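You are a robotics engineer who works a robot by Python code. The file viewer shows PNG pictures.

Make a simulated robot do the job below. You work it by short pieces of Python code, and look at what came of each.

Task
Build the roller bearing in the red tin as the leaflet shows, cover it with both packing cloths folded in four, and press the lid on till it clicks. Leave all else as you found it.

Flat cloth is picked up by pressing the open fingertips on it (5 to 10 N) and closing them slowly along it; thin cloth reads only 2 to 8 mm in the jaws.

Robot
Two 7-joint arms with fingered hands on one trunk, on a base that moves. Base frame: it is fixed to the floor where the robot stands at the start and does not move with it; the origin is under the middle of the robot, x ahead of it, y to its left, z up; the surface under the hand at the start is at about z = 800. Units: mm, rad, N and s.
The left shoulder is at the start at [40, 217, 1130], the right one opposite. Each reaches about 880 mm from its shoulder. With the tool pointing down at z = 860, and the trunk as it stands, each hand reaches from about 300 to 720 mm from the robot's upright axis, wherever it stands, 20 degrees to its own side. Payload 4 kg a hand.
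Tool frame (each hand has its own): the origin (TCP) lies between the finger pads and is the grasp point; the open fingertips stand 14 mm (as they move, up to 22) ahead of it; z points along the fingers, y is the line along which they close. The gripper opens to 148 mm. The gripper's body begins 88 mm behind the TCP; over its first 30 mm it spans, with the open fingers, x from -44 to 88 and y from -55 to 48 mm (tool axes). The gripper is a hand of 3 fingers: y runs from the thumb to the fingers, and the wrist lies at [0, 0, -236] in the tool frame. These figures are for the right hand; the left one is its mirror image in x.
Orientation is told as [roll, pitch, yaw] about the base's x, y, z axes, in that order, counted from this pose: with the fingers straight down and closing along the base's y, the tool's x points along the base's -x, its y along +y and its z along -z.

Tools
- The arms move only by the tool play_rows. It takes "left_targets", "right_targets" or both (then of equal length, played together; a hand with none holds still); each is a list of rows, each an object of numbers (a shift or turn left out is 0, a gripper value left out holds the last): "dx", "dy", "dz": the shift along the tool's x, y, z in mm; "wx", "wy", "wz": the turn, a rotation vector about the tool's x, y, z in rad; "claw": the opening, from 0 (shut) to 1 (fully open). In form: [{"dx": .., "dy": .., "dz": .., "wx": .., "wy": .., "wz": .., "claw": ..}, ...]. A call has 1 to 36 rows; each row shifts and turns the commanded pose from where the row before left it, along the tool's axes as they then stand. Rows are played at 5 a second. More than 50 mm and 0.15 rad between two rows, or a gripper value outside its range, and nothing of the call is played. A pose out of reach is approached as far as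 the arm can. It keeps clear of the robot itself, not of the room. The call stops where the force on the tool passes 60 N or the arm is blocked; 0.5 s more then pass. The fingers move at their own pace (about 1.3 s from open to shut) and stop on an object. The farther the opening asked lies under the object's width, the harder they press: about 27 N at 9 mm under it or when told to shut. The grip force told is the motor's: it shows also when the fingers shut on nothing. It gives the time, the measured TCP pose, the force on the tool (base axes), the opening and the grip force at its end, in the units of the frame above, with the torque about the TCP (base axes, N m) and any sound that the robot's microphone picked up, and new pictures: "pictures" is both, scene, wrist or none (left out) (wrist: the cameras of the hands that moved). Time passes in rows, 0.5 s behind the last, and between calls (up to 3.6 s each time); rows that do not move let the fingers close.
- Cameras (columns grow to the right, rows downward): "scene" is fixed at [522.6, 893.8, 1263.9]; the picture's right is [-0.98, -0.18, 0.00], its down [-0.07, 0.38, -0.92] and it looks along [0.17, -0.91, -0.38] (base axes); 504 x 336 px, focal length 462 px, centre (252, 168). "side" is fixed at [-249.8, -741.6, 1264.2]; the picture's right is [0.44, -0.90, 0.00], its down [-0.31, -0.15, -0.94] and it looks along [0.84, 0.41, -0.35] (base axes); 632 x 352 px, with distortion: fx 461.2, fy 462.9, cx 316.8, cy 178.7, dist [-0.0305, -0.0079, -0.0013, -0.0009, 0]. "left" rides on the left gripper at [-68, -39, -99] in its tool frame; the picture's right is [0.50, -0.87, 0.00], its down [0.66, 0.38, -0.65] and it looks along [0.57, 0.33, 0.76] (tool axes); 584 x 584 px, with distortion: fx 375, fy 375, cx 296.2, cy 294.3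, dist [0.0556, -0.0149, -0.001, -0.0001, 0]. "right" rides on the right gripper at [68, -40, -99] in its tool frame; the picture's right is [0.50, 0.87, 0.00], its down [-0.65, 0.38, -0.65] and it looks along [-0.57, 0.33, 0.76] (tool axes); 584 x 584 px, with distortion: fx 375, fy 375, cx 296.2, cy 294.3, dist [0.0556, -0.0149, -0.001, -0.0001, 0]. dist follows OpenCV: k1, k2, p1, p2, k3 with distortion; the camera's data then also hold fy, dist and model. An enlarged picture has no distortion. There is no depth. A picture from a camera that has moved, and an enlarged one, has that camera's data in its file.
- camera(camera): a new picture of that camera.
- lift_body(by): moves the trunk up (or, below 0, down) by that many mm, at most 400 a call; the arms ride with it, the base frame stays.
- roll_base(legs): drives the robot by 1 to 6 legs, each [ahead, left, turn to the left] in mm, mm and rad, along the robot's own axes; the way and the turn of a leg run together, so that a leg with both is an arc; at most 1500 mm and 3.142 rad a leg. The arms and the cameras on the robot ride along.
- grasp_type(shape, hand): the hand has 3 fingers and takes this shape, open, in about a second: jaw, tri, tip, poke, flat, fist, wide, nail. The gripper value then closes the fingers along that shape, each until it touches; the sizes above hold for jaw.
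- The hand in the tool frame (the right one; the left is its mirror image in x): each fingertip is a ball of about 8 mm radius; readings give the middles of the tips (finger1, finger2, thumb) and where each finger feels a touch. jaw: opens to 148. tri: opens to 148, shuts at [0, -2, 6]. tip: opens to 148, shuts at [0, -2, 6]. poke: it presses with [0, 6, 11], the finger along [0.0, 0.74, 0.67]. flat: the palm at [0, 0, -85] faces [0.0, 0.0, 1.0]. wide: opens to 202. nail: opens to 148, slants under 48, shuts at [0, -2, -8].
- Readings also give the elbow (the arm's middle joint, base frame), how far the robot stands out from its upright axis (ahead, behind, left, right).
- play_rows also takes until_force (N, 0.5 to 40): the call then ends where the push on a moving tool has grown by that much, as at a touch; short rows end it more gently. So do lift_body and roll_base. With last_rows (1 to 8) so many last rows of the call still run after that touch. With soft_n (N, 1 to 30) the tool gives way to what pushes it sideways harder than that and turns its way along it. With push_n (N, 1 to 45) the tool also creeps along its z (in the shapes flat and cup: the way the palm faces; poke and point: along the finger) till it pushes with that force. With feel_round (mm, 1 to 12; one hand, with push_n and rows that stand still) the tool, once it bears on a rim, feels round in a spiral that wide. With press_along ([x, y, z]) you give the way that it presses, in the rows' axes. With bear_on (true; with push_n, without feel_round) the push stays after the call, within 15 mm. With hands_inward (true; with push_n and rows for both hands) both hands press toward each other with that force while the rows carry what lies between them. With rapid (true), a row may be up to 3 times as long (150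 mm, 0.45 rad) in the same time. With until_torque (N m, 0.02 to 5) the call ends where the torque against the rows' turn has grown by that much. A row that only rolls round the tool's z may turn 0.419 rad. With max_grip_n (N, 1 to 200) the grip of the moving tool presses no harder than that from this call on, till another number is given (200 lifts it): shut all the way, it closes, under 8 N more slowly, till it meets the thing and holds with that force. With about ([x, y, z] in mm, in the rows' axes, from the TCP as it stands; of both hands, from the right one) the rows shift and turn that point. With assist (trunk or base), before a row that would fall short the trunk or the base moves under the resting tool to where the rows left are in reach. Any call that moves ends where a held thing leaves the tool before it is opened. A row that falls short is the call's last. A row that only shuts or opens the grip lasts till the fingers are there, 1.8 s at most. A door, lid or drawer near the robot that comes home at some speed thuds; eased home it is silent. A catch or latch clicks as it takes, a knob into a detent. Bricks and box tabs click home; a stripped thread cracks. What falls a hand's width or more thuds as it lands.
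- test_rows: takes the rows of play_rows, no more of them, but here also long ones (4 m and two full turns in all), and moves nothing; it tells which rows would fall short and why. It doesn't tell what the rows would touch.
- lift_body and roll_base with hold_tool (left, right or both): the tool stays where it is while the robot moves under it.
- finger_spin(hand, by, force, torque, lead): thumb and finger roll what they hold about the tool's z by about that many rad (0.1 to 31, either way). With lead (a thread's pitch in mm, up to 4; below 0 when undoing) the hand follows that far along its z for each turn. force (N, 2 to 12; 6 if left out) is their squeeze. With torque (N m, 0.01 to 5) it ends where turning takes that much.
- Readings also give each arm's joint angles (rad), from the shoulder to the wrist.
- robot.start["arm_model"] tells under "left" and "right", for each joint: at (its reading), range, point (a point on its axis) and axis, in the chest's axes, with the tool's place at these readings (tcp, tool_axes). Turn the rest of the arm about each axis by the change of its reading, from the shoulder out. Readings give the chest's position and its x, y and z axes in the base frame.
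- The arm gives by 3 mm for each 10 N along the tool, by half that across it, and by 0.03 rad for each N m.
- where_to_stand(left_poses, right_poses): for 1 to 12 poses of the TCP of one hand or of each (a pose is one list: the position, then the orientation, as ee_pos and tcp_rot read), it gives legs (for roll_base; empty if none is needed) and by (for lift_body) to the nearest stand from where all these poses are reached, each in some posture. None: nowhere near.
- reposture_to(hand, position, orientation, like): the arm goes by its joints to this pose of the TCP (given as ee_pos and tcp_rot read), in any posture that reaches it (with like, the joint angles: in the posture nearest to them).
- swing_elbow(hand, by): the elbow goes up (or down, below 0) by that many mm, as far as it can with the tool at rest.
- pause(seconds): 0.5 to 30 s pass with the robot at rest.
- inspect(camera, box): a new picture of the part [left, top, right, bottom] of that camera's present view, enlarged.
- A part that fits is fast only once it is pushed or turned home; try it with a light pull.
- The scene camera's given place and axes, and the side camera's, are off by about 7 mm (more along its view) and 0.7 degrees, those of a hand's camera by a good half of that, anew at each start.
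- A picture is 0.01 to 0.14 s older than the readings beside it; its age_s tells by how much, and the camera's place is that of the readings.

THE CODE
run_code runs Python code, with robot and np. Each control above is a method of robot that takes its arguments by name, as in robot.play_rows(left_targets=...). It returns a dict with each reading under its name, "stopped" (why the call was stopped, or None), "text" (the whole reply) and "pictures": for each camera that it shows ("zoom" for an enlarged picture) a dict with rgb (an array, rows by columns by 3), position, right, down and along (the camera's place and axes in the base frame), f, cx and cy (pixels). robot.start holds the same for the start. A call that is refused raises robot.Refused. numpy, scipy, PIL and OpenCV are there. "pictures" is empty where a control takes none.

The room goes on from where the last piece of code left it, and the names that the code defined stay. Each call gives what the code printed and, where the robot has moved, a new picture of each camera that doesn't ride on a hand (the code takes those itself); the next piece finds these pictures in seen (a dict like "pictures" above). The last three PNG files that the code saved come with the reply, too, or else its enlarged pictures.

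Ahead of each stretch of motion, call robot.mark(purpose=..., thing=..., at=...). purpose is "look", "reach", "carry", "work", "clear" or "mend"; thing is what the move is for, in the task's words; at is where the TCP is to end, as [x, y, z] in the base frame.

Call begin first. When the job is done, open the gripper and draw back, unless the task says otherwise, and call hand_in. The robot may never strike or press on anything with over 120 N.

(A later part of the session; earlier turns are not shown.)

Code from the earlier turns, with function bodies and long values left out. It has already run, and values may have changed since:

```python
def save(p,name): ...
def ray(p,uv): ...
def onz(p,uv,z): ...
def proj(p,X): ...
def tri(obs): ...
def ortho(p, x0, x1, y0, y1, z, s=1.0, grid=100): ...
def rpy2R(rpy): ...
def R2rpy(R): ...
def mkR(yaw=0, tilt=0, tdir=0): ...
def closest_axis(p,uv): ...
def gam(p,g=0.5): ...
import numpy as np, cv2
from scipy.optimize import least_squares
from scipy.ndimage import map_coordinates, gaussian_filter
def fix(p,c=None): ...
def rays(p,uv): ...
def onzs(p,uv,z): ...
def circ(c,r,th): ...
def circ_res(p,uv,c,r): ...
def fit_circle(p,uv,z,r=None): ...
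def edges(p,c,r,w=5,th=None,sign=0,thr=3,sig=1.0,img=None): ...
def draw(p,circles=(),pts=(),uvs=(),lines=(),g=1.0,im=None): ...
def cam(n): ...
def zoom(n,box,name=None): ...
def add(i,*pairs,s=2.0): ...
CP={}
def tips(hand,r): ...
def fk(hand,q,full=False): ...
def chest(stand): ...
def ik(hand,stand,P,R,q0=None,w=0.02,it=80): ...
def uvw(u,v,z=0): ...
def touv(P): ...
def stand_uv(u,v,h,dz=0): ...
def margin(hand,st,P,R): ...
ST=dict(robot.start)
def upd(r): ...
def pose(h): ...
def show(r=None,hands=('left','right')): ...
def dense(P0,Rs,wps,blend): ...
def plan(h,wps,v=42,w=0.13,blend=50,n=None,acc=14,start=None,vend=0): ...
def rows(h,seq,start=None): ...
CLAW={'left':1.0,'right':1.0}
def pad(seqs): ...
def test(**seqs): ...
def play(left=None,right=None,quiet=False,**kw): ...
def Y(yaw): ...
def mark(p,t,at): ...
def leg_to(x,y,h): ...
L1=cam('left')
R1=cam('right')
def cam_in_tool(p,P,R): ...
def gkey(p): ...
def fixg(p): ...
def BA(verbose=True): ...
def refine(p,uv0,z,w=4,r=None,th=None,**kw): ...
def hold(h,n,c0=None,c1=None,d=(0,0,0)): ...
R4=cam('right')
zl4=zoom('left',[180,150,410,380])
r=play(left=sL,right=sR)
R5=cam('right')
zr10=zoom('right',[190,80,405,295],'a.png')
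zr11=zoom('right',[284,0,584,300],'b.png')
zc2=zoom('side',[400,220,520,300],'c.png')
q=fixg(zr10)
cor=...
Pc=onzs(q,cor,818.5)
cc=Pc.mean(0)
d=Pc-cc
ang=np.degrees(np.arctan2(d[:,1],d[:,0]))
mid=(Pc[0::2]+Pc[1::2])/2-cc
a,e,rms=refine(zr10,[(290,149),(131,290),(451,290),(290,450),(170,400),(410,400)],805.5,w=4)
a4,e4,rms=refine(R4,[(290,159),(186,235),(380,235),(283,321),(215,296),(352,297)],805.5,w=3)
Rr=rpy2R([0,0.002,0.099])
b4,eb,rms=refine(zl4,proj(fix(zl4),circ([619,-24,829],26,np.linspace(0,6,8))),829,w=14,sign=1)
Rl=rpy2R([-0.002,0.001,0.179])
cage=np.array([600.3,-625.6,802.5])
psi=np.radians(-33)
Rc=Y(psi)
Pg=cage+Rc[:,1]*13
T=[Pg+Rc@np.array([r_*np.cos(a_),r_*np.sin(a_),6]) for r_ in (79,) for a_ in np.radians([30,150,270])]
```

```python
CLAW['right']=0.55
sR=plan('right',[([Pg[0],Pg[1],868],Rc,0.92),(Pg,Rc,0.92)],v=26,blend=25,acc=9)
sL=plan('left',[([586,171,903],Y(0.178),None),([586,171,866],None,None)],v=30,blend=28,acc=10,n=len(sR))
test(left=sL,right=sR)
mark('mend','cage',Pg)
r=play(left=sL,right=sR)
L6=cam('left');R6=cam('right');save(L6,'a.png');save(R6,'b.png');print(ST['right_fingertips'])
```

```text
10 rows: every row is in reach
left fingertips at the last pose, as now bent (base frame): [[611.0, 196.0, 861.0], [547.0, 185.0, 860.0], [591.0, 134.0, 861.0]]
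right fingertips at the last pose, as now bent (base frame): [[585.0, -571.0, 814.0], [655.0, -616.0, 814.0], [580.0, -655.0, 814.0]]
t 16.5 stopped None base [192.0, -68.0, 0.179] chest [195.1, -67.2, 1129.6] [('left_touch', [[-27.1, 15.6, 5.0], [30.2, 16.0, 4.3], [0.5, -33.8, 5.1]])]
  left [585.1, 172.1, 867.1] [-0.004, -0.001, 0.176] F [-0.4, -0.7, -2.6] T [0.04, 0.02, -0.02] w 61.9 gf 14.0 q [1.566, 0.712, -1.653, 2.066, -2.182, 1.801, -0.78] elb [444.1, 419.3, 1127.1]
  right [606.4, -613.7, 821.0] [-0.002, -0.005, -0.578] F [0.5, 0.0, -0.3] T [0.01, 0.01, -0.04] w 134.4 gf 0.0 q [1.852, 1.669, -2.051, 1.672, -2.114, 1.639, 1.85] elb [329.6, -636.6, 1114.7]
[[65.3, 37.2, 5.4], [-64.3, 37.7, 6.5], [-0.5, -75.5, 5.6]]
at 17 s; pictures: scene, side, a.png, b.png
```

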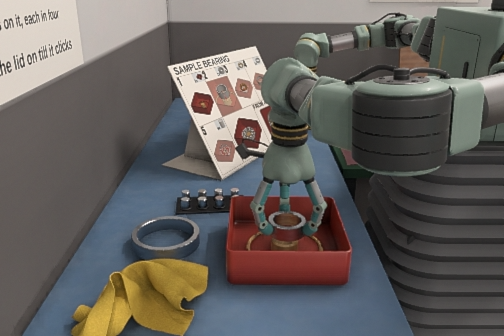

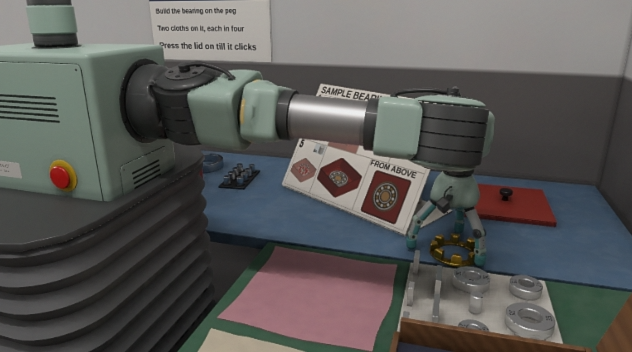

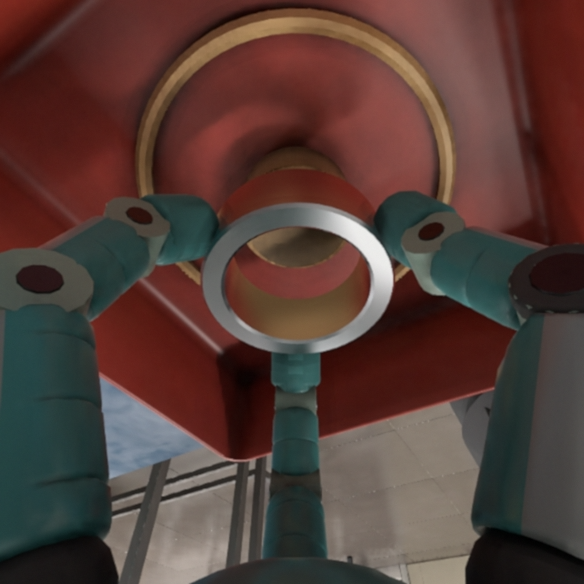

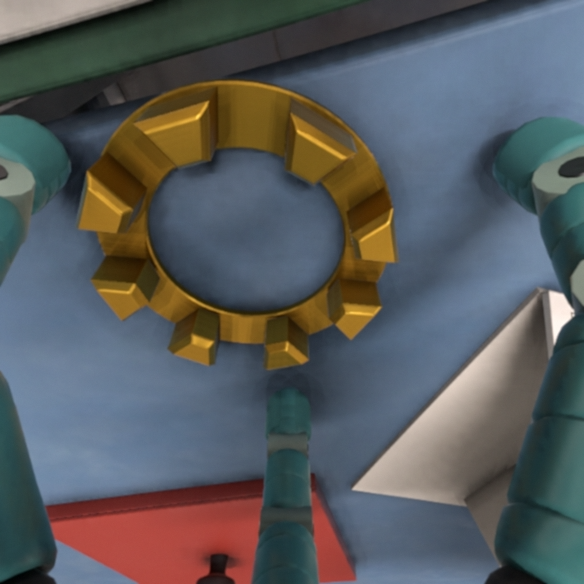

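```python
def fit_circle3(p,uv,x0,r):
    o=least_squares(lambda x:circ_res(p,uv,x,r),x0,loss='soft_l1');return o.x,np.sqrt(np.mean(o.fun**2))
a,e,rms=refine(R6,[(245,148),(148,228),(345,228),(250,313),(175,283),(320,283)],805.5,w=3)
P,R=pose('right');x,rms=fit_circle3(fixg(R6),e,a[:3],34.15);print(a,x,rms,'tool',R.T@(x-P),R.T@(a[:3]-P))
zl6=zoom('left',[115,0,475,360]);q=fixg(zl6);P,R=pose('left')
def z2(pz,pf,uv):  # pixel of full picture -> pixel of zoom
    o,d=rays(pf,uv);return proj(pz,o+d*100)
b,eb,rms=refine(zl6,z2(zl6,L6,[(298,227),(221,283),(374,283),(298,341),(240,322),(355,322)]),P[2]+6,w=3,sign=1);print('ring',b,len(eb),rms)
xb,rms=fit_circle3(q,eb,b[:3],26.0);print(xb,rms,R.T@(xb-P))
c,ec,rms=refine(zl6,z2(zl6,L6,[(298,34),(156,160),(436,160),(195,70),(400,72)]),805,w=3,sign=1,th=np.radians(np.arange(-130,90,3)));print('loc',c,len(ec),rms)
d,ed,rms=refine(zl6,z2(zl6,L6,[(298,268),(247,247),(347,246),(270,263),(325,262)]),828.5,w=3,r=24.0,th=np.radians(np.arange(100,220,3)));print('peg',d,len(ed),rms)
save(draw(q,circles=[(b[:3],b[3]),(c[:3],c[3]),(d[:3],d[3])],uvs=np.r_[eb,ec,ed]),'a.png')
zs7=zoom('scene',[243,200,327,256],'b.png')
```

```text
[ 599.853 -625.376  805.5     33.984] [ 600.207 -625.479  804.952] 0.35331706077866676 tool [ -1.169 -13.217  16.081] [ -0.818 -13.325  15.531]
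ring [581.477 169.663 873.1    25.96 ] 47 0.25862196392398973
[581.356 169.705 872.95 ] 0.2586219638690795 [ 4.099 -1.726 -5.847]
loc [579.339 170.844 805.     66.854] 59 0.22464061968606816
peg [582.683 169.922 828.5    24.   ] 26 0.2748655704093859
at 17 s; pictures: a.png, b.png
```

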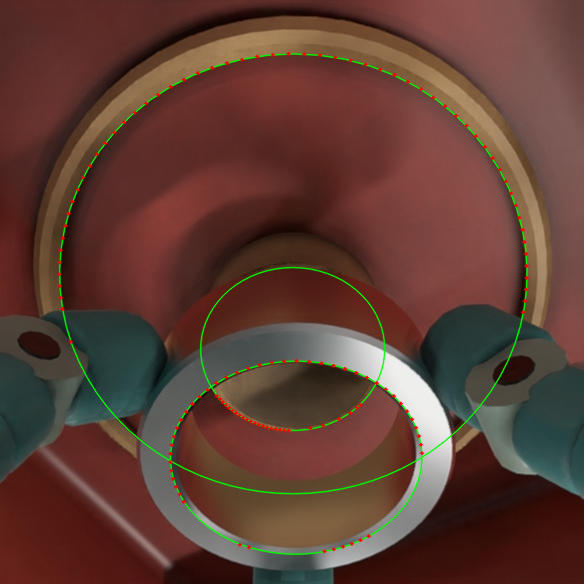

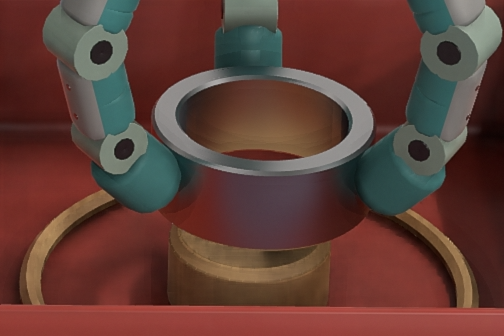

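```python
q=fixg(zs7)
b7,e7,rms=refine(zs7,[(263,80),(178,118),(349,118),(263,161),(205,149),(320,149)],873,w=3,sign=1);print(b7,len(e7),rms)
x7,rms=fit_circle3(q,e7,b7[:3],26.0);print(x7,rms)
g=zs7['rgb'].astype(float)
for row in (270,285,298): 
    v=g[row-2:row+3].mean(0);s=(v[:,1]/v[:,0]);d_=np.diff(gaussian_filter(s,1));l=150+np.argmax(d_[150:190])+0.5;rr=310+np.argmin(d_[310:350])+0.5
    o_,dd=rays(q,[((l+rr)/2,row)]);t=(170-o_[1])/dd[0,1];print(row,l,rr,o_+t*dd[0],'dia',(rr-l)/q['f']*(t*dd[0]@q['along']))
o_,dd=rays(q,proj(q,x7));print(o_+(170-o_[1])/dd[0,1]*dd[0])
```

```text
[579.538 175.503 873.     24.572] 54 0.4637822299828909
[583.553 133.977 850.08 ] 0.4637822452780273
270 167.5 329.5 [583.043 170.    817.638] dia 49.050596561284785
285 166.5 328.5 [583.223 170.    812.328] dia 49.171024218024385
298 167.5 327.5 [583.117 170.    807.733] dia 48.66434527374089
[580.07  170.    869.962]
at 17 s; pictures: none, as the robot has not moved
```

```python
P,R=pose('left');d=np.array([2.8,-0.3,0])
dz=[4,9,14,18,22,26,30,34,38,41,43,45,46.5]
sL=[(P+d*min(1,(k+1)/2)-[0,0,z],R,None) for k,z in enumerate(dz)]
mark('carry','inner ring',P+d-[0,0,43])
r=play(left=sL,until_force=8)
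L7=cam('left');save(L7,'a.png');zoom('scene',[243,200,327,256],'b.png')
```

```text
t 19.3 stopped stopped in row 11 (left hand): the force on the tool changed by as much as was asked; the commanded pose now lies on the row's line, as far along as the tool got base [192.1, -68.0, 0.179] chest [195.2, -67.4, 1129.5] [('left_touch', [[-26.7, 15.2, 5.1], [28.8, 16.4, 4.3], [0.3, -34.5, 4.3]])]
  left [586.8, 171.4, 831.0] [-0.004, -0.001, 0.176] F [-0.2, -0.3, -0.9] T [-0.01, -0.01, 0.01] w 61.9 gf 14.0 q [1.496, 0.703, -1.682, 2.039, -2.234, 1.744, -0.763] elb [448.0, 417.8, 1105.6]
at 19 s; pictures: scene, side, a.png, b.png
```

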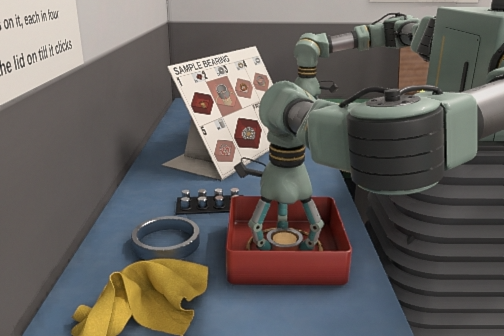

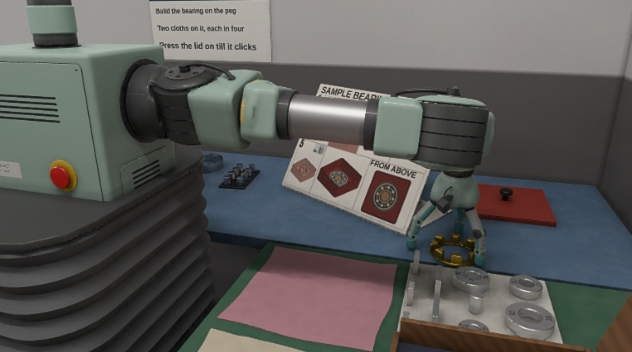

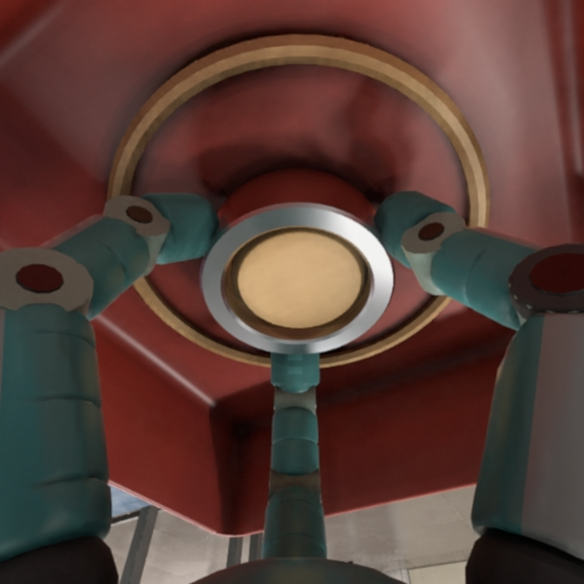

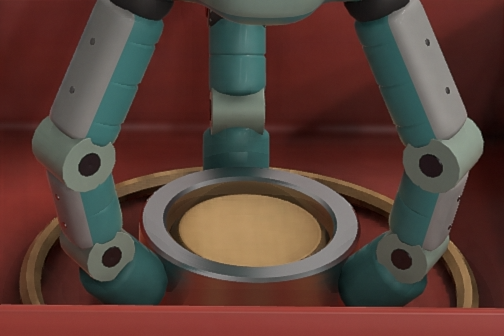

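```python
zl7=zoom('left',[100,20,500,420]);q=fixg(zl7);P,R=pose('left')
b,eb,rms=refine(zl7,z2(zl7,L7,[(298,227),(221,283),(374,283),(298,341),(240,322),(355,322)]),P[2]+6,w=3,sign=1)
xb,rms=fit_circle3(q,eb,b[:3],26.0);print('ring',b,xb,rms)
d,ed,rms=refine(zl7,z2(zl7,L7,[(299,232),(237,280),(361,280),(299,327),(255,312),(345,312)]),831,w=3,sign=-1)
xd,rms=fit_circle3(q,ed,d[:3],21.23);print('peg',d,xd,rms)
c,ec,rms=refine(zl7,z2(zl7,L7,[(300,64),(134,195),(467,195),(190,105),(410,105),(220,342),(390,332)]),810,w=3,sign=1);print('loc',c,len(ec),rms)
save(draw(q,circles=[(b[:3],b[3]),(c[:3],c[3]),(d[:3],d[3])],uvs=np.r_[eb,ec,ed],g=0.7),'a.png')
zoom('left',[200,140,400,340],'b.png')
```

```text
ring [586.175 169.938 837.     25.752] [585.425 170.203 836.07 ] 0.5776881742888255
peg [584.676 169.749 831.     21.591] [586.004 169.292 832.717] 0.16718553317248486
loc [582.466 170.295 810.     64.092] 14 0.2198679764726183
at 19 s; pictures: a.png, b.png
```

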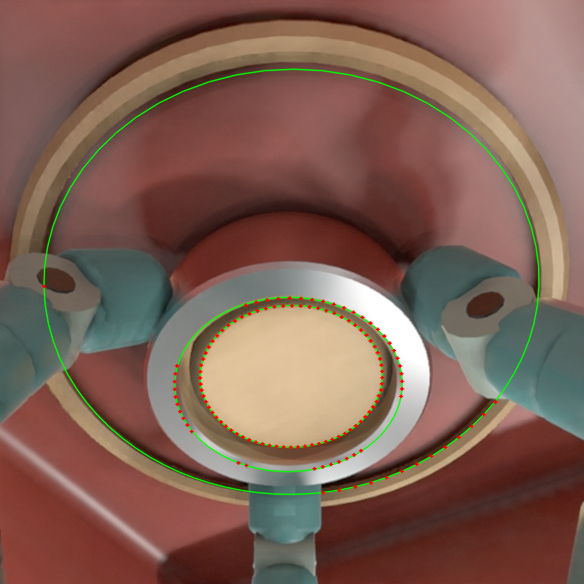

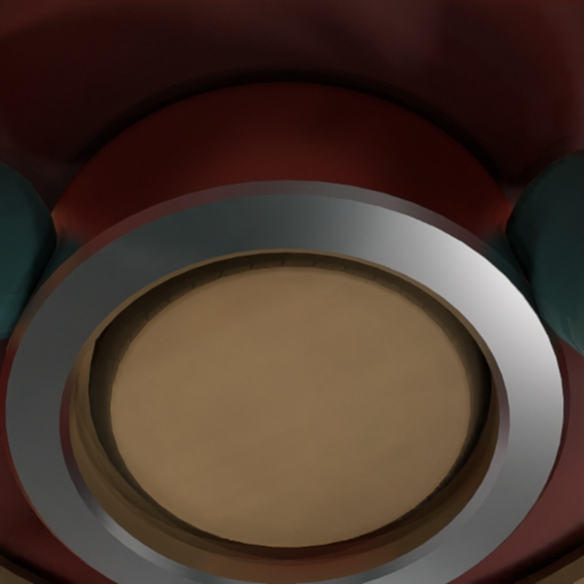

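```python
P,R=pose('left');mark('clear','inner ring',P)
r=play(left=[(P,R,0.48),(P,R,0.54)]);print(r['text'][-200:])
L8=cam('left');zl8=zoom('left',[100,20,500,420],'a.png');zoom('scene',[243,200,327,256],'b.png')
```

```text
t 20.7 stopped None base [192.1, -68.0, 0.179] chest [195.0, -67.4, 1129.6] []
  left [587.4, 172.7, 829.8] [-0.004, -0.001, 0.176] F [0.1, 0.4, -0.5] T [0.03, 0.0, -0.01] w 78.9 gf 0.0 q [1.494, 0.703, -1.682, 2.039, -2.236, 1.742, -0.763] elb [447.7, 413.7, 1103.9]
eading: [192.1, -68.0, 0.179]
stands out: [525.0, 276.0, 495.0, 680.0]
chest position: [195.0, -67.4, 1129.6]
chest axes: [[0.9842, 0.1768, -0.0033], [-0.1768, 0.9842, 0.0015], [0.0035, -0.0009, 1.0]]
at 21 s; pictures: scene, side, a.png, b.png
```

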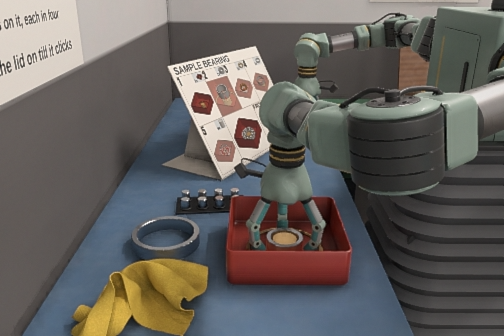

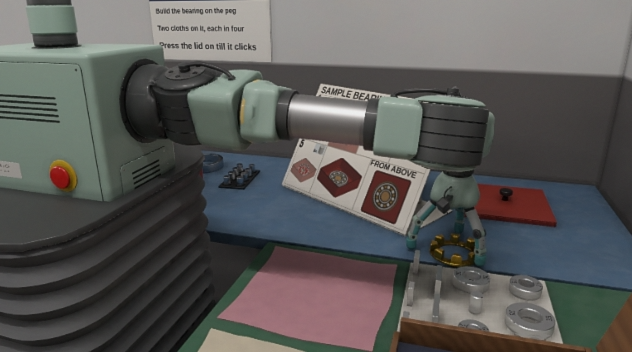

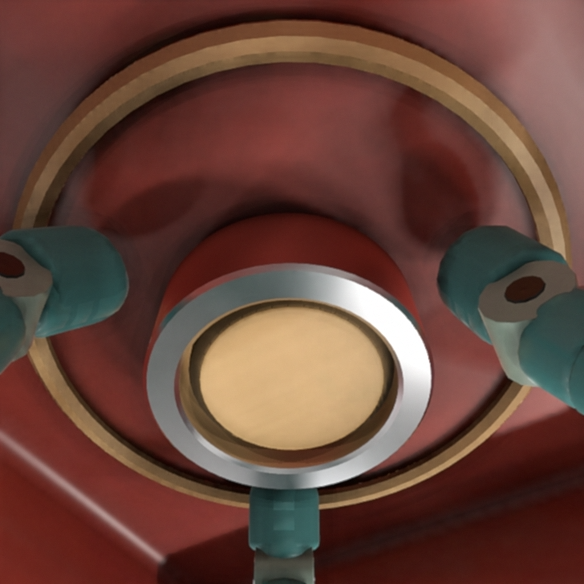

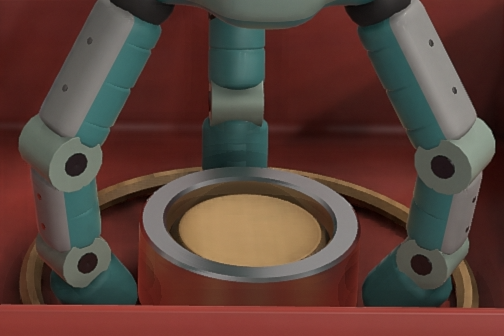

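```python
S3=zoom('scene',[60,200,240,320])
ims=[ortho(fixg(p),650,950,60,400,z,0.8,50) for p,z in ((L1,812),(R1,815),(S3,815))]
save(np.concatenate(ims,1),'a.png');save(S3,'b.png')
```

```text
at 21 s; pictures: a.png, b.png
```

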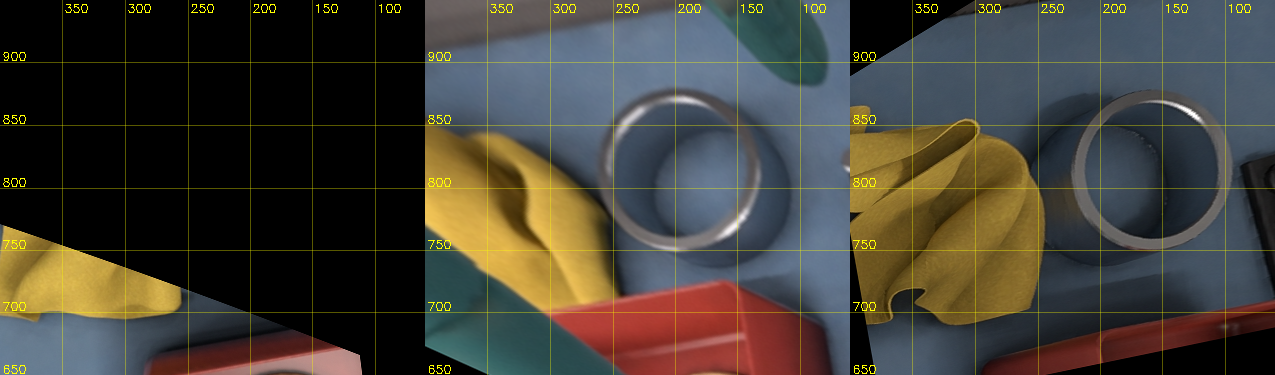

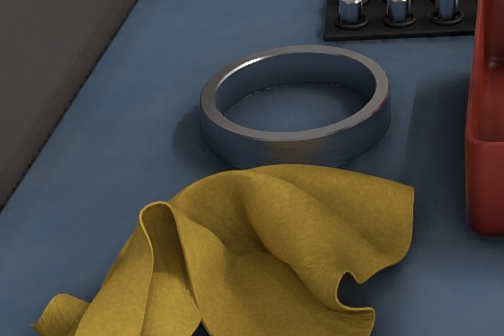

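```python
P,R=pose('left')
sL=plan('left',[([P[0],P[1],915],None,0.56),([680,375,950],Y(0.44),0.9)],v=36,blend=45,acc=12)
P,R=pose('right');n=len(sL);Pq=P+R@np.array([-0.8,0,0.8])
sR=[(Pq,R,0.92-0.47*(k+1)/n) for k in range(n)];print(n)
mark('mend','cage',Pq)
r=play(left=sL,right=sR,max_grip_n=4);print(ST['right_fingertips'])
R7=cam('right');save(R7,'a.png');L9=cam('left');save(L9,'b.png')
```

```text
12
t 23.6 stopped None base [192.0, -68.0, 0.179] chest [194.9, -66.9, 1129.6] [('right_touch', [[35.0, 20.6, 6.1], [-40.3, 22.4, 5.8], [0.2, -60.4, 3.5]])]
  left [677.6, 374.5, 950.1] [-0.003, -0.002, 0.443] F [-0.1, -0.2, 0.3] T [-0.02, 0.01, -0.03] w 131.8 gf 0.0 q [1.785, 0.845, -1.749, 1.407, -2.044, 1.911, -1.374] elb [406.3, 445.7, 1180.5]
  right [606.2, -614.0, 819.3] [-0.002, -0.005, -0.578] F [-0.2, -1.2, -0.4] T [0.05, -0.05, -0.01] w 91.2 gf 3.8 q [1.85, 1.667, -2.054, 1.667, -2.108, 1.63, 1.85] elb [331.4, -635.6, 1111.8]
[[39.7, 23.8, 6.3], [-44.1, 26.3, 5.8], [-0.2, -64.7, 5.0]]
at 24 s; pictures: scene, side, a.png, b.png
```

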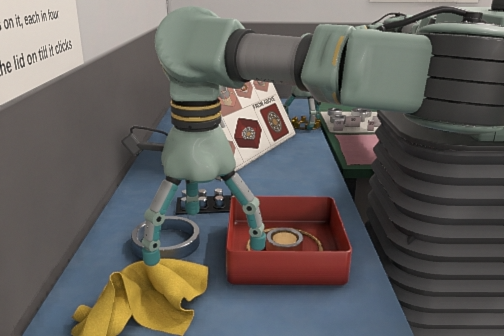

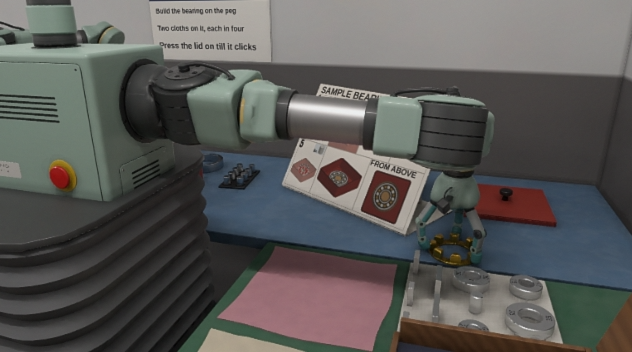

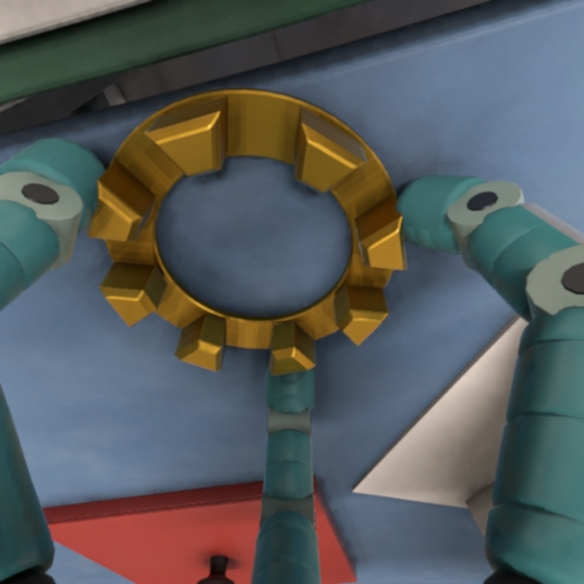

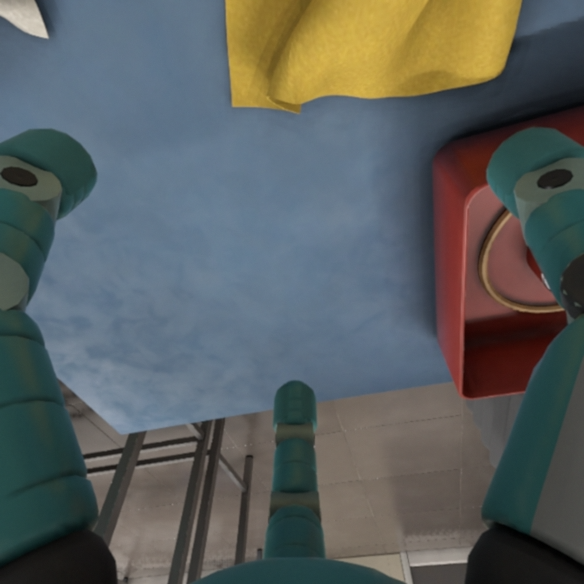

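```python
zr12=zoom('right',[70,50,450,430]);q=fixg(zr12);P,R=pose('right')
a,e,rms=refine(zr12,z2(zr12,R7,[(255,156),(157,235),(352,235),(255,319),(185,292),(325,292)]),805.5,w=4)
x,rms=fit_circle3(q,e,a[:3],34.15);print(a,x,rms,'tool',R.T@(x-P))
def teeth(c,ang,z):
    out=[]
    for k in range(8):
        t=ang+k*np.pi/4;n=np.array([np.cos(t),np.sin(t),0]);m=np.array([-n[1],n[0],0]);b=np.array([c[0],c[1],z])
        out.append(np.array([b+49.3*n+9.85*m,b+49.3*n-9.85*m,b+35.5*n-4.2*m,b+35.5*n+4.2*m,b+49.3*n+9.85*m]))
    return out
T=tips('right',ST)
save(draw(q,circles=[(x,34.15)]+[(t,8) for t in T],lines=teeth(x,np.radians(12),x[2]+13)),'a.png')
for t in T:
    d=t[:2]-x[:2];an=np.arctan2(d[1],d[0]);k=np.round((an-np.radians(12))/(np.pi/4));da=an-np.radians(12)-k*np.pi/4
    print('normal',np.hypot(*d)*np.cos(da),'tang',np.hypot(*d)*np.sin(da))
```

```text
[ 602.938 -622.573  805.5     34.342] [ 602.517 -622.469  806.125] 0.3881305424391606 tool [-1.477 -9.079 13.2  ]
normal 52.410498528354196 tang 5.774555853607264
normal 55.12949912245859 tang -5.1985346851641605
normal 55.60188089032083 tang -1.4316667401442311
at 24 s; pictures: a.png
```

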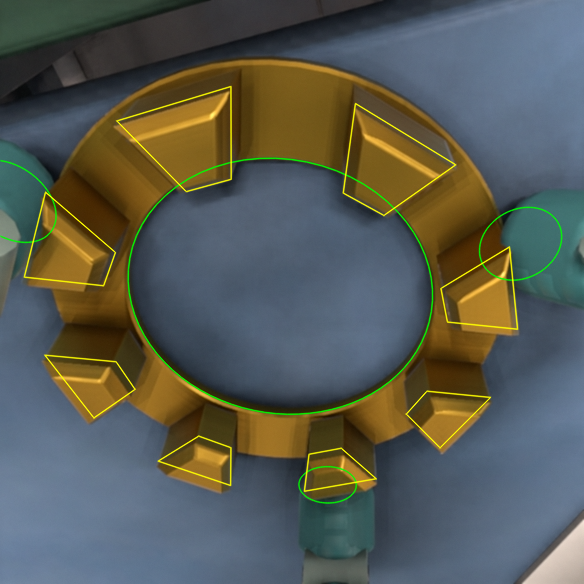

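```python
P,R=pose('right')
sR=[(P,R,0.42),(P,R,0.4),(P,R,None),(P+[0,0,4],R,None),(P+[0,0,11],R,None),(P+[0,0,20],R,None)]
mark('carry','cage',[586,170,875])
r=play(right=sR,max_grip_n=16);print(ST['right_fingertips'])
R8=cam('right');save(R8,'a.png')
```

```text
t 25.7 stopped None base [192.1, -68.0, 0.179] chest [195.3, -67.1, 1129.6] [('right_touch', [[35.4, 20.2, 6.2], [-38.9, 24.5, 6.1], [0.4, -58.6, 3.9]])]
  right [607.0, -613.2, 839.0] [0.002, -0.004, -0.577] F [-0.5, 0.3, -3.8] T [0.05, -0.04, 0.0] w 89.1 gf 15.4 q [1.857, 1.679, -1.99, 1.682, -2.147, 1.724, 1.81] elb [328.4, -633.3, 1113.6]
[[39.5, 25.0, 6.3], [-42.1, 27.1, 5.7], [0.5, -64.3, 5.3]]
at 26 s; pictures: scene, side, a.png
```

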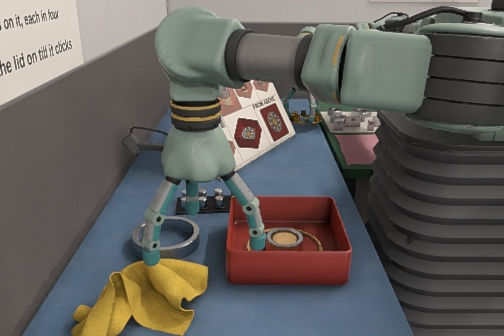

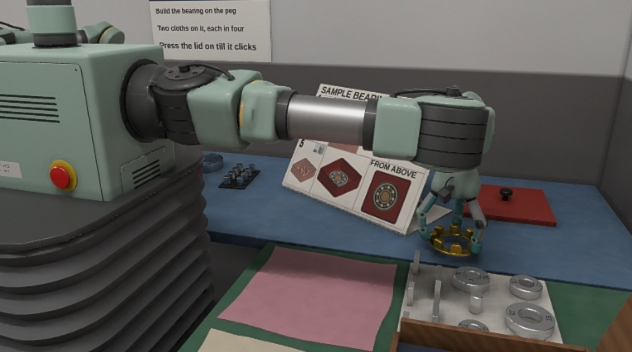

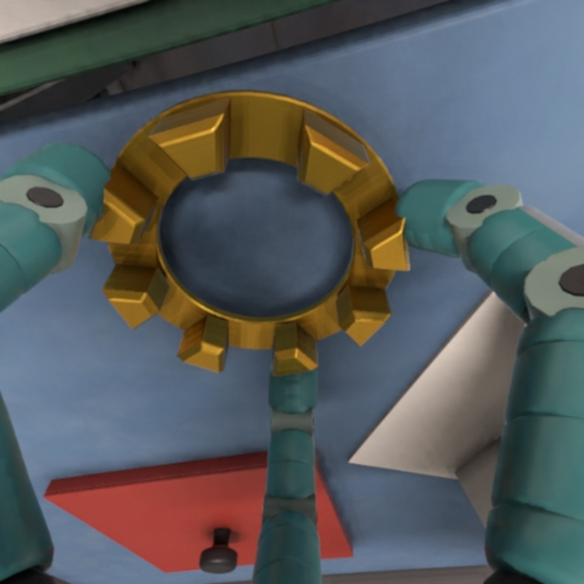

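```python
Rt=Y(0.7);off=np.array([-1.2,-8.3,0]);ctr=np.array([583.5,170,0]);Pt=ctr-Rt@off;Pt[2]=864;print(Pt)
sR=plan('right',[([590,-605,885],Y(-0.55),None),([550,-470,895],Y(-0.3),None),([570,-100,903],Y(0.35),None),([Pt[0],Pt[1],903],Rt,None),(Pt,Rt,None)],v=40,blend=[30,60,100,26],acc=8)
test(right=sR)
r=play(right=sR);print(ST['right_fingertips'])
R9=cam('right');save(R9,'a.png');zs8=zoom('scene',[233,190,341,262],'b.png')
```

```text
[577.235 175.575 864.   ]
27 rows: every row is in reach
right fingertips at the last pose, as now bent (base frame): [[531.0, 168.0, 857.0], [592.0, 222.0, 857.0], [619.0, 125.0, 858.0]]
t 32.4 stopped None base [192.1, -68.0, 0.179] chest [197.8, -63.4, 1129.0] [('right_touch', [[34.5, 22.2, 5.5], [-38.8, 23.8, 4.9], [0.0, -59.0, 4.4]])]
  right [577.4, 173.7, 863.6] [-0.002, 0.0, 0.7] F [0.1, -0.2, -2.4] T [0.05, -0.01, -0.01] w 88.9 gf 16.4 q [1.648, -0.225, -1.765, 1.37, -1.955, 1.653, 2.129] elb [592.3, -103.8, 1148.2]
[[38.2, 24.5, 6.2], [-42.0, 28.0, 6.2], [0.0, -63.1, 4.5]]
at 32 s; pictures: scene, side, a.png, b.png
```

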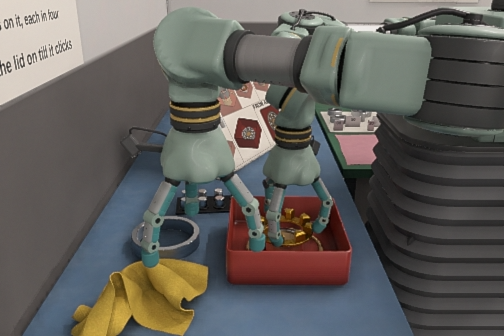

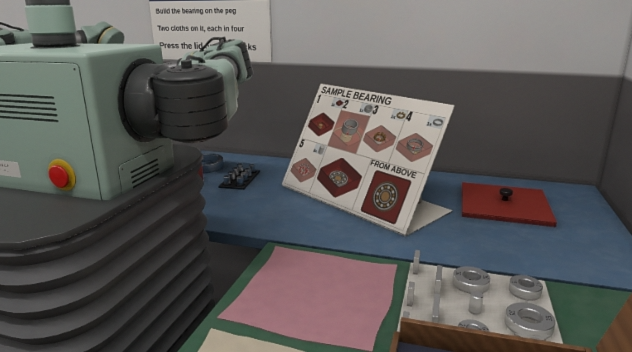

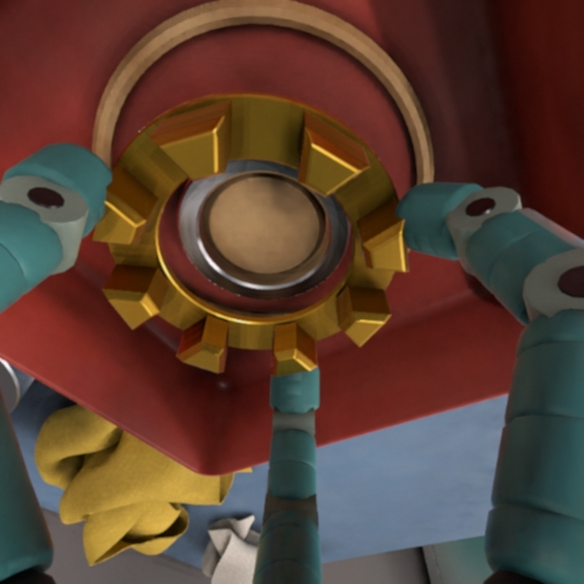

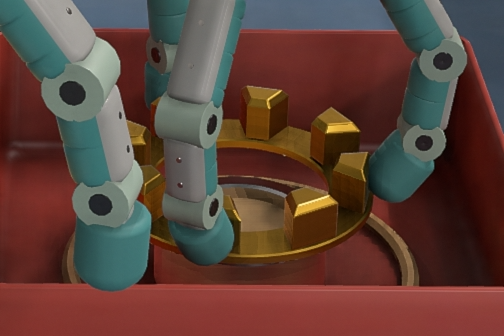

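```python
zr13=zoom('right',[140,115,380,355]);q=fixg(zr13);P,R=pose('right')
a,e,rms=refine(zr13,z2(zr13,R9,[(255,158),(159,235),(355,235),(257,320),(187,293),(327,293)]),P[2]-13.2,w=4)
x,rms=fit_circle3(q,e,a[:3],34.15);print('cage',a,x,rms,len(e),'tool',R.T@(x-P))
d,ed,rms=refine(zr13,z2(zr13,R9,[(264,178),(208,226),(321,226),(265,274),(225,259),(305,259)]),832,w=4,sign=-1)
xd,rms=fit_circle3(q,ed,d[:3],21.23);print('peg',d,xd,rms,len(ed))
b,eb,rms=refine(zr13,z2(zr13,R9,[(179,225),(350,228),(265,300),(204,278),(325,278)]),836,w=4,th=np.radians(np.arange(-30,170,4)))
print('ring outer',b,rms,len(eb),fit_circle3(q,eb,b[:3],32.0))
save(draw(q,circles=[(x,34.15),(xd,21.23),(b[:3],b[3])],uvs=np.r_[e,ed,eb]),'a.png')
```

```text
cage [585.054 168.175 850.4    33.826] [585.423 168.811 849.34 ] 0.5276833819271136 45 tool [-2.987 -8.88  14.278]
peg [583.993 169.469 832.     21.398] [583.698 168.938 833.014] 0.24333383399106784 72
ring outer [584.088 170.089 836.     32.093] 0.22575052760420047 44 (array([583.979, 169.891, 836.363]), np.float64(0.2257505276254678))
at 32 s; pictures: a.png
```

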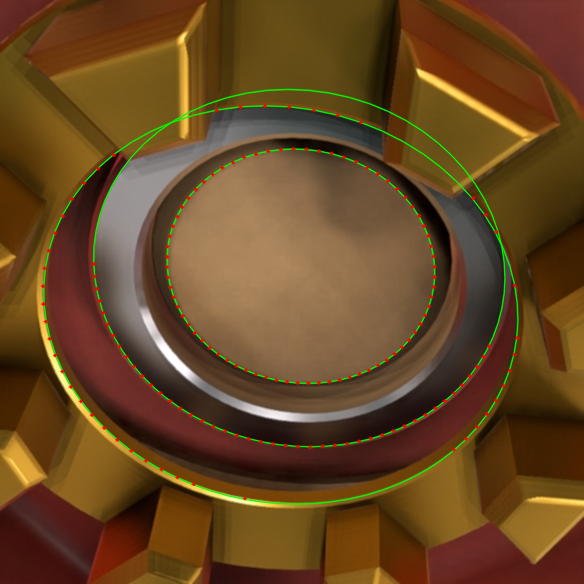

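```python
P,R=pose('right');d=np.array([-1.2,1.1,0])
dz=[3,7,11,15,20,25,29,33,36,38,40,42]
sR=[(P+d*min(1,(k+1)/2)-[0,0,z],R,None) for k,z in enumerate(dz)]
mark('carry','cage',P+d-[0,0,37])
r=play(right=sR,until_force=4);print(ST['right_fingertips'])
R10=cam('right');save(R10,'a.png');zs8=zoom('scene',[233,190,341,262],'b.png')
```

```text
t 35.3 stopped stopped in row 12 (right hand): the force on the tool changed by as much as was asked; the commanded pose now lies on the row's line, as far along as the tool got base [192.0, -68.0, 0.179] chest [197.7, -63.5, 1129.0] [('right_touch', [[33.6, 22.2, 6.0], [-39.0, 23.6, 5.9], [-0.5, -59.2, 4.8]])]
  right [576.0, 175.9, 827.8] [0.0, -0.001, 0.7] F [0.0, 0.2, -0.7] T [0.09, 0.01, 0.04] w 88.9 gf 16.2 q [1.58, -0.236, -1.803, 1.353, -1.991, 1.602, 2.154] elb [592.4, -98.3, 1125.8]
[[36.9, 25.0, 5.3], [-42.4, 26.8, 5.9], [0.2, -63.9, 4.3]]
at 35 s; pictures: scene, side, a.png, b.png
```

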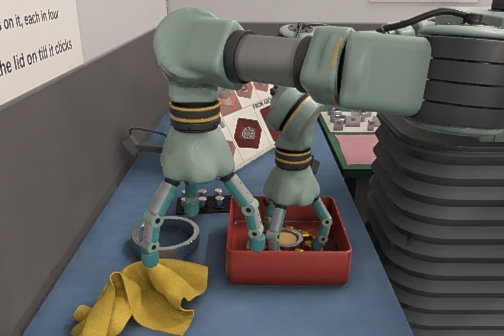

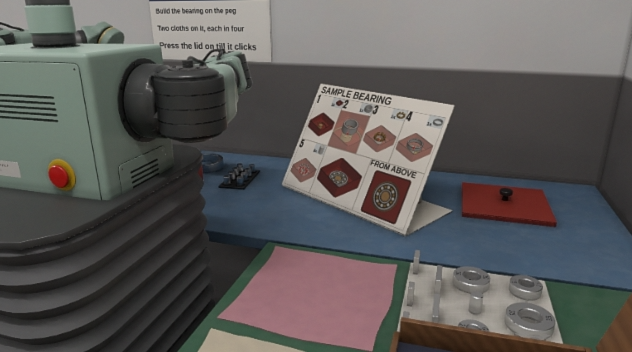

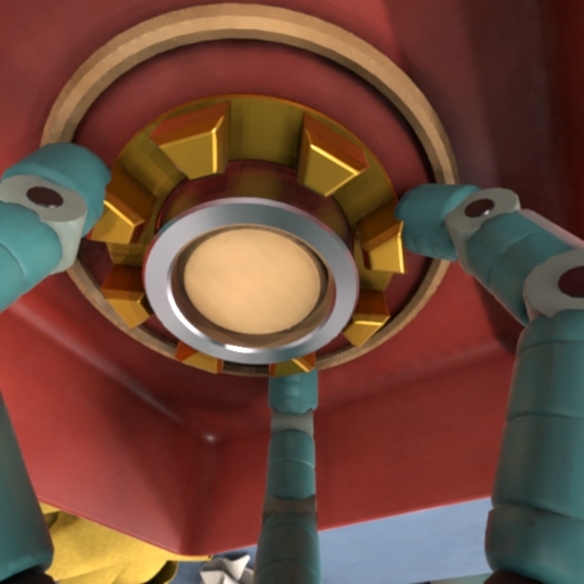

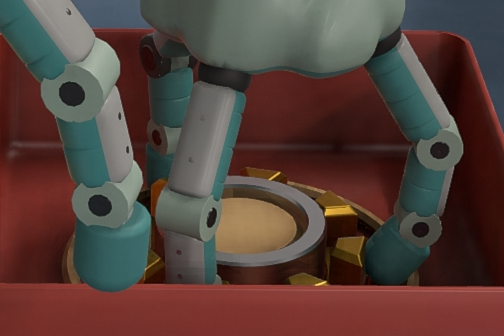

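```python
P,R=pose('right');sh=R@np.array([-2,-7,0])
sR=[(P,R,0.66),(P,R,0.72),(P+sh*0.5,R,0.73),(P+sh+[0,0,2],R,0.73)]
P1=sR[-1][0]
sR+=plan('right',[([P1[0],P1[1],905],None,0.7),([655,-140,905],Y(0.54),0.2)],v=42,blend=30,acc=12,start=(P1,R,0.73))
oc=np.array([806,181,0.])
PL,RL=pose('left')
sL=[(PL,RL,None)]*8+plan('left',[([790,220,915],None,0.95),([oc[0],oc[1],868],None,0.95)],v=32,blend=50,acc=9,n=len(sR)-5)
test(left=sL,right=sR)
mark('reach','outer ring',[oc[0],oc[1],868])
r=play(left=sL,right=sR)
L10=cam('left');save(L10,'a.png');R11=cam('right');save(R11,'b.png');zs9=zoom('scene',[233,110,401,290],'c.png')
```

```text
20 rows: every row is in reach
left fingertips at the last pose, as now bent (base frame): [[848.0, 241.0, 863.0], [730.0, 185.0, 862.0], [837.0, 112.0, 863.0]]
right fingertips at the last pose, as now bent (base frame): [[611.0, -138.0, 899.0], [678.0, -95.0, 899.0], [688.0, -195.0, 900.0]]
t 42.0 stopped None base [192.1, -68.0, 0.179] chest [197.8, -66.7, 1130.2] []
  left [803.5, 178.3, 869.1] [-0.002, -0.002, 0.442] F [-0.1, 0.5, -0.1] T [0.0, -0.02, 0.03] w 139.7 gf 0.0 q [1.585, 0.251, -1.703, 0.904, -2.03, 1.77, -1.21] elb [538.8, 279.0, 1131.6]
  right [654.0, -139.9, 904.8] [-0.004, 0.0, 0.541] F [-0.4, -0.5, -0.5] T [-0.01, 0.01, 0.0] w 29.5 gf 0.0 q [1.787, 0.644, -1.819, 2.012, -1.974, 1.67, 2.04] elb [603.8, -413.2, 1190.2]
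at 42 s; pictures: scene, side, a.png, b.png, c.png
```

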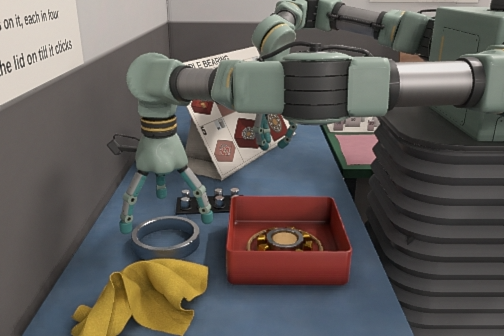

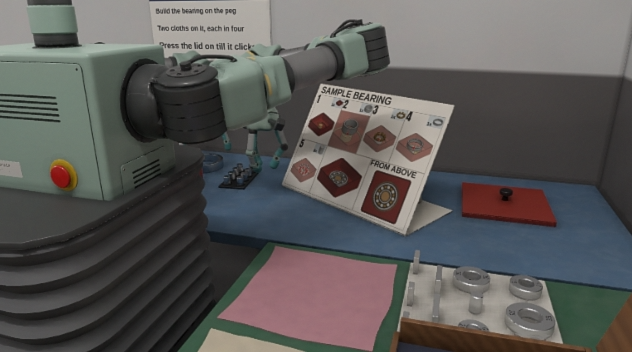

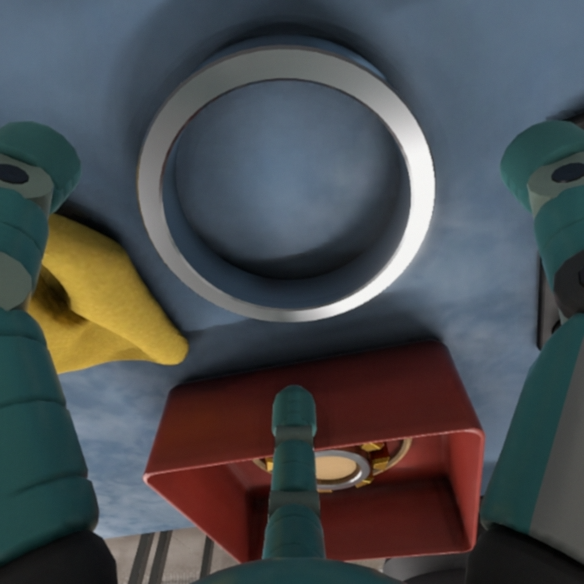

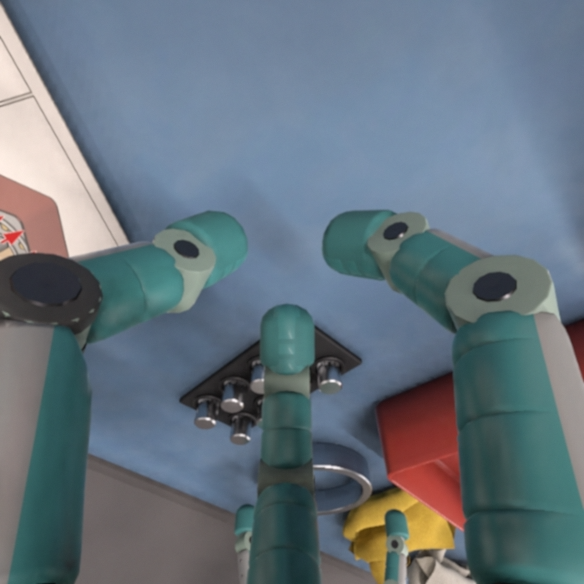

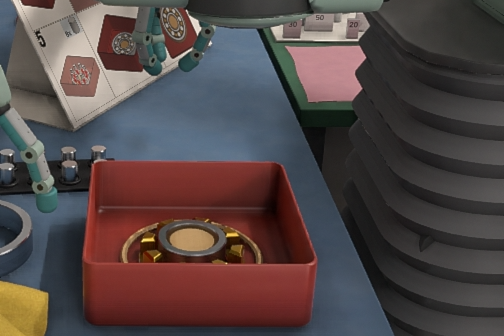

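```python
zl10=zoom('left',[120,20,450,350]);q=fixg(zl10);P,R=pose('left')
b,eb,rms=refine(zl10,z2(zl10,L10,[(283,78),(162,195),(411,190),(288,309),(200,280),(375,278)]),828.7,w=4,sign=1)
xb,rms=fit_circle3(q,eb,b[:3],53.1);print('ring',b,xb,rms,len(eb),R.T@(xb-P))
b2,eb2,rms=refine(zl10,z2(zl10,L10,[(283,48),(139,190),(434,185),(288,321),(185,288),(392,285)]),828.7,w=3);print(b2,rms,len(eb2))
save(draw(q,circles=[(b[:3],b[3]),(b2[:3],b2[3])],uvs=np.r_[eb,eb2]),'a.png')
zs10=zoom('scene',[236,100,320,156],'b.png');zd10=zoom('side',[200,90,330,175],'c.png');print(zs10['f'],ST['right_fingertips'])
```

```text
ring [805.566 180.968 828.7    52.8  ] [805.11  181.026 827.879] 0.41789521089526444 38 [-2.539  1.858 41.223]
[804.582 181.368 828.7    61.682] 0.3420821936089164 72
2769.5 [[18.0, 10.8, 5.6], [-20.2, 11.4, 5.8], [-0.3, -22.6, 6.2]]
at 42 s; pictures: a.png, b.png, c.png
```

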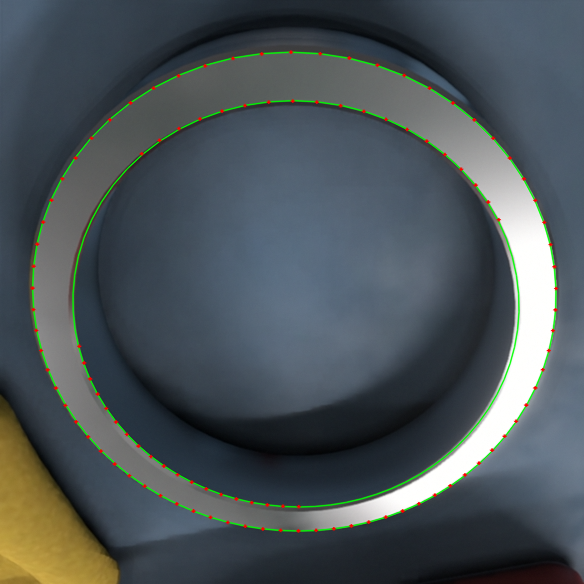

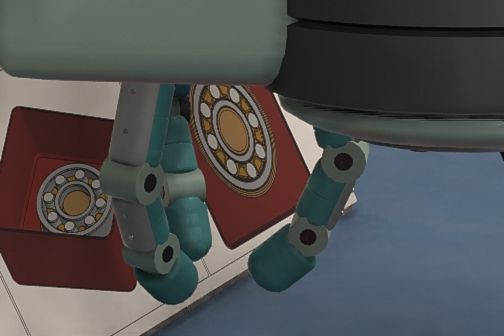

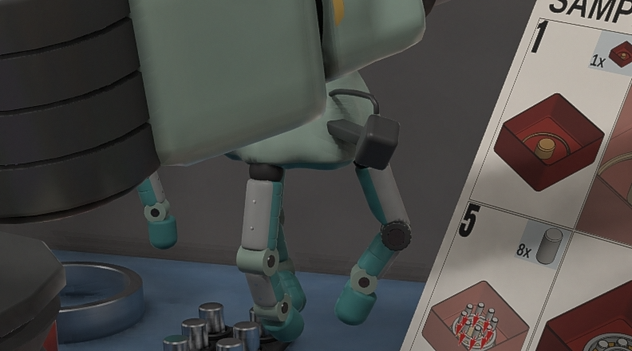

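```python
P,R=pose('left');G=np.array([805.0,181.0,825.0])
sL=plan('left',[([G[0],G[1],850],None,0.94),(G,None,0.92)],v=22,acc=8,blend=10)
sL+=[(G,R,c) for c in (0.89,0.86,0.83,0.78,0.72)]
mark('reach','outer ring',G)
r=play(left=sL,max_grip_n=28);print(ST['left_fingertips'])
L11=cam('left');save(L11,'a.png');zs11=zoom('scene',[100,160,250,260],'b.png')
```

```text
t 45.1 stopped None base [192.0, -68.0, 0.179] chest [197.7, -66.7, 1130.2] [('left_touch', [[-53.0, 30.5, 8.1], [53.0, 30.6, 7.9], [-0.6, -62.3, 3.6]])]
  left [806.9, 183.0, 823.9] [-0.005, -0.002, 0.442] F [-1.1, 0.6, -1.1] T [-0.06, 0.01, 0.01] w 122.1 gf 27.3 q [1.51, 0.241, -1.702, 0.862, -2.037, 1.693, -1.199] elb [535.1, 273.6, 1105.1]
[[-57.1, 31.5, 8.4], [56.9, 33.5, 7.9], [-0.3, -67.2, 6.5]]
at 45 s; pictures: scene, side, a.png, b.png
```

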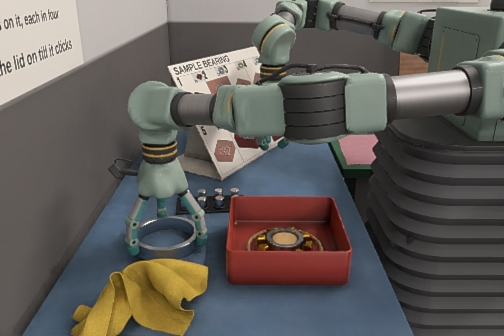

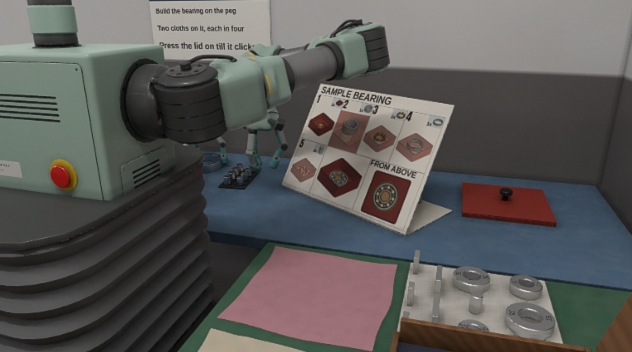

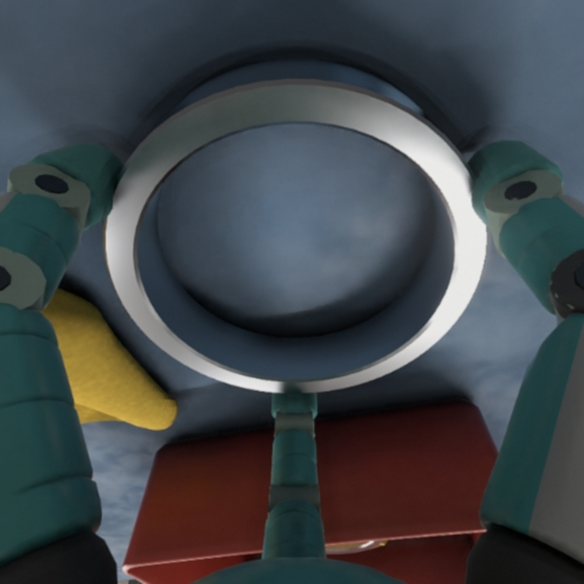

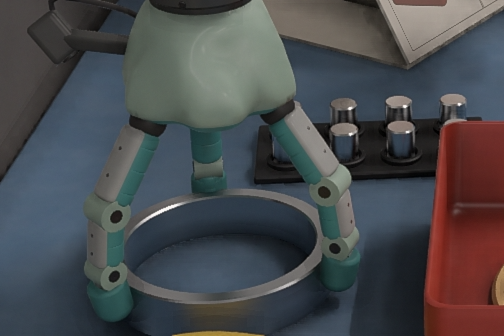

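```python
P,R=pose('left');T=np.array([585.5,170.5,868])
sL=plan('left',[([P[0],P[1],908],Y(0.44),None),([T[0],T[1],908],None,None),(T,None,None)],v=30,acc=8,blend=[28,26])
mark('carry','outer ring',T)
r=play(left=sL);print(ST['left_fingertips'])
L12=cam('left');save(L12,'a.png');zs12=zoom('scene',[213,180,363,280],'b.png')
```

```text
t 49.5 stopped None base [192.1, -68.0, 0.179] chest [197.2, -65.7, 1129.0] [('left_touch', [[-51.4, 29.5, 8.0], [52.9, 30.3, 6.9], [0.1, -63.3, 4.2]])]
  left [585.6, 170.6, 867.4] [0.0, 0.004, 0.443] F [-0.8, 0.4, -6.9] T [0.02, 0.01, 0.05] w 122.2 gf 26.8 q [1.564, 0.702, -1.644, 2.066, -2.185, 1.817, -0.511] elb [448.5, 415.5, 1126.6]
[[-56.1, 32.2, 7.4], [57.5, 32.5, 8.1], [-0.1, -67.9, 7.1]]
at 49 s; pictures: scene, side, a.png, b.png
```

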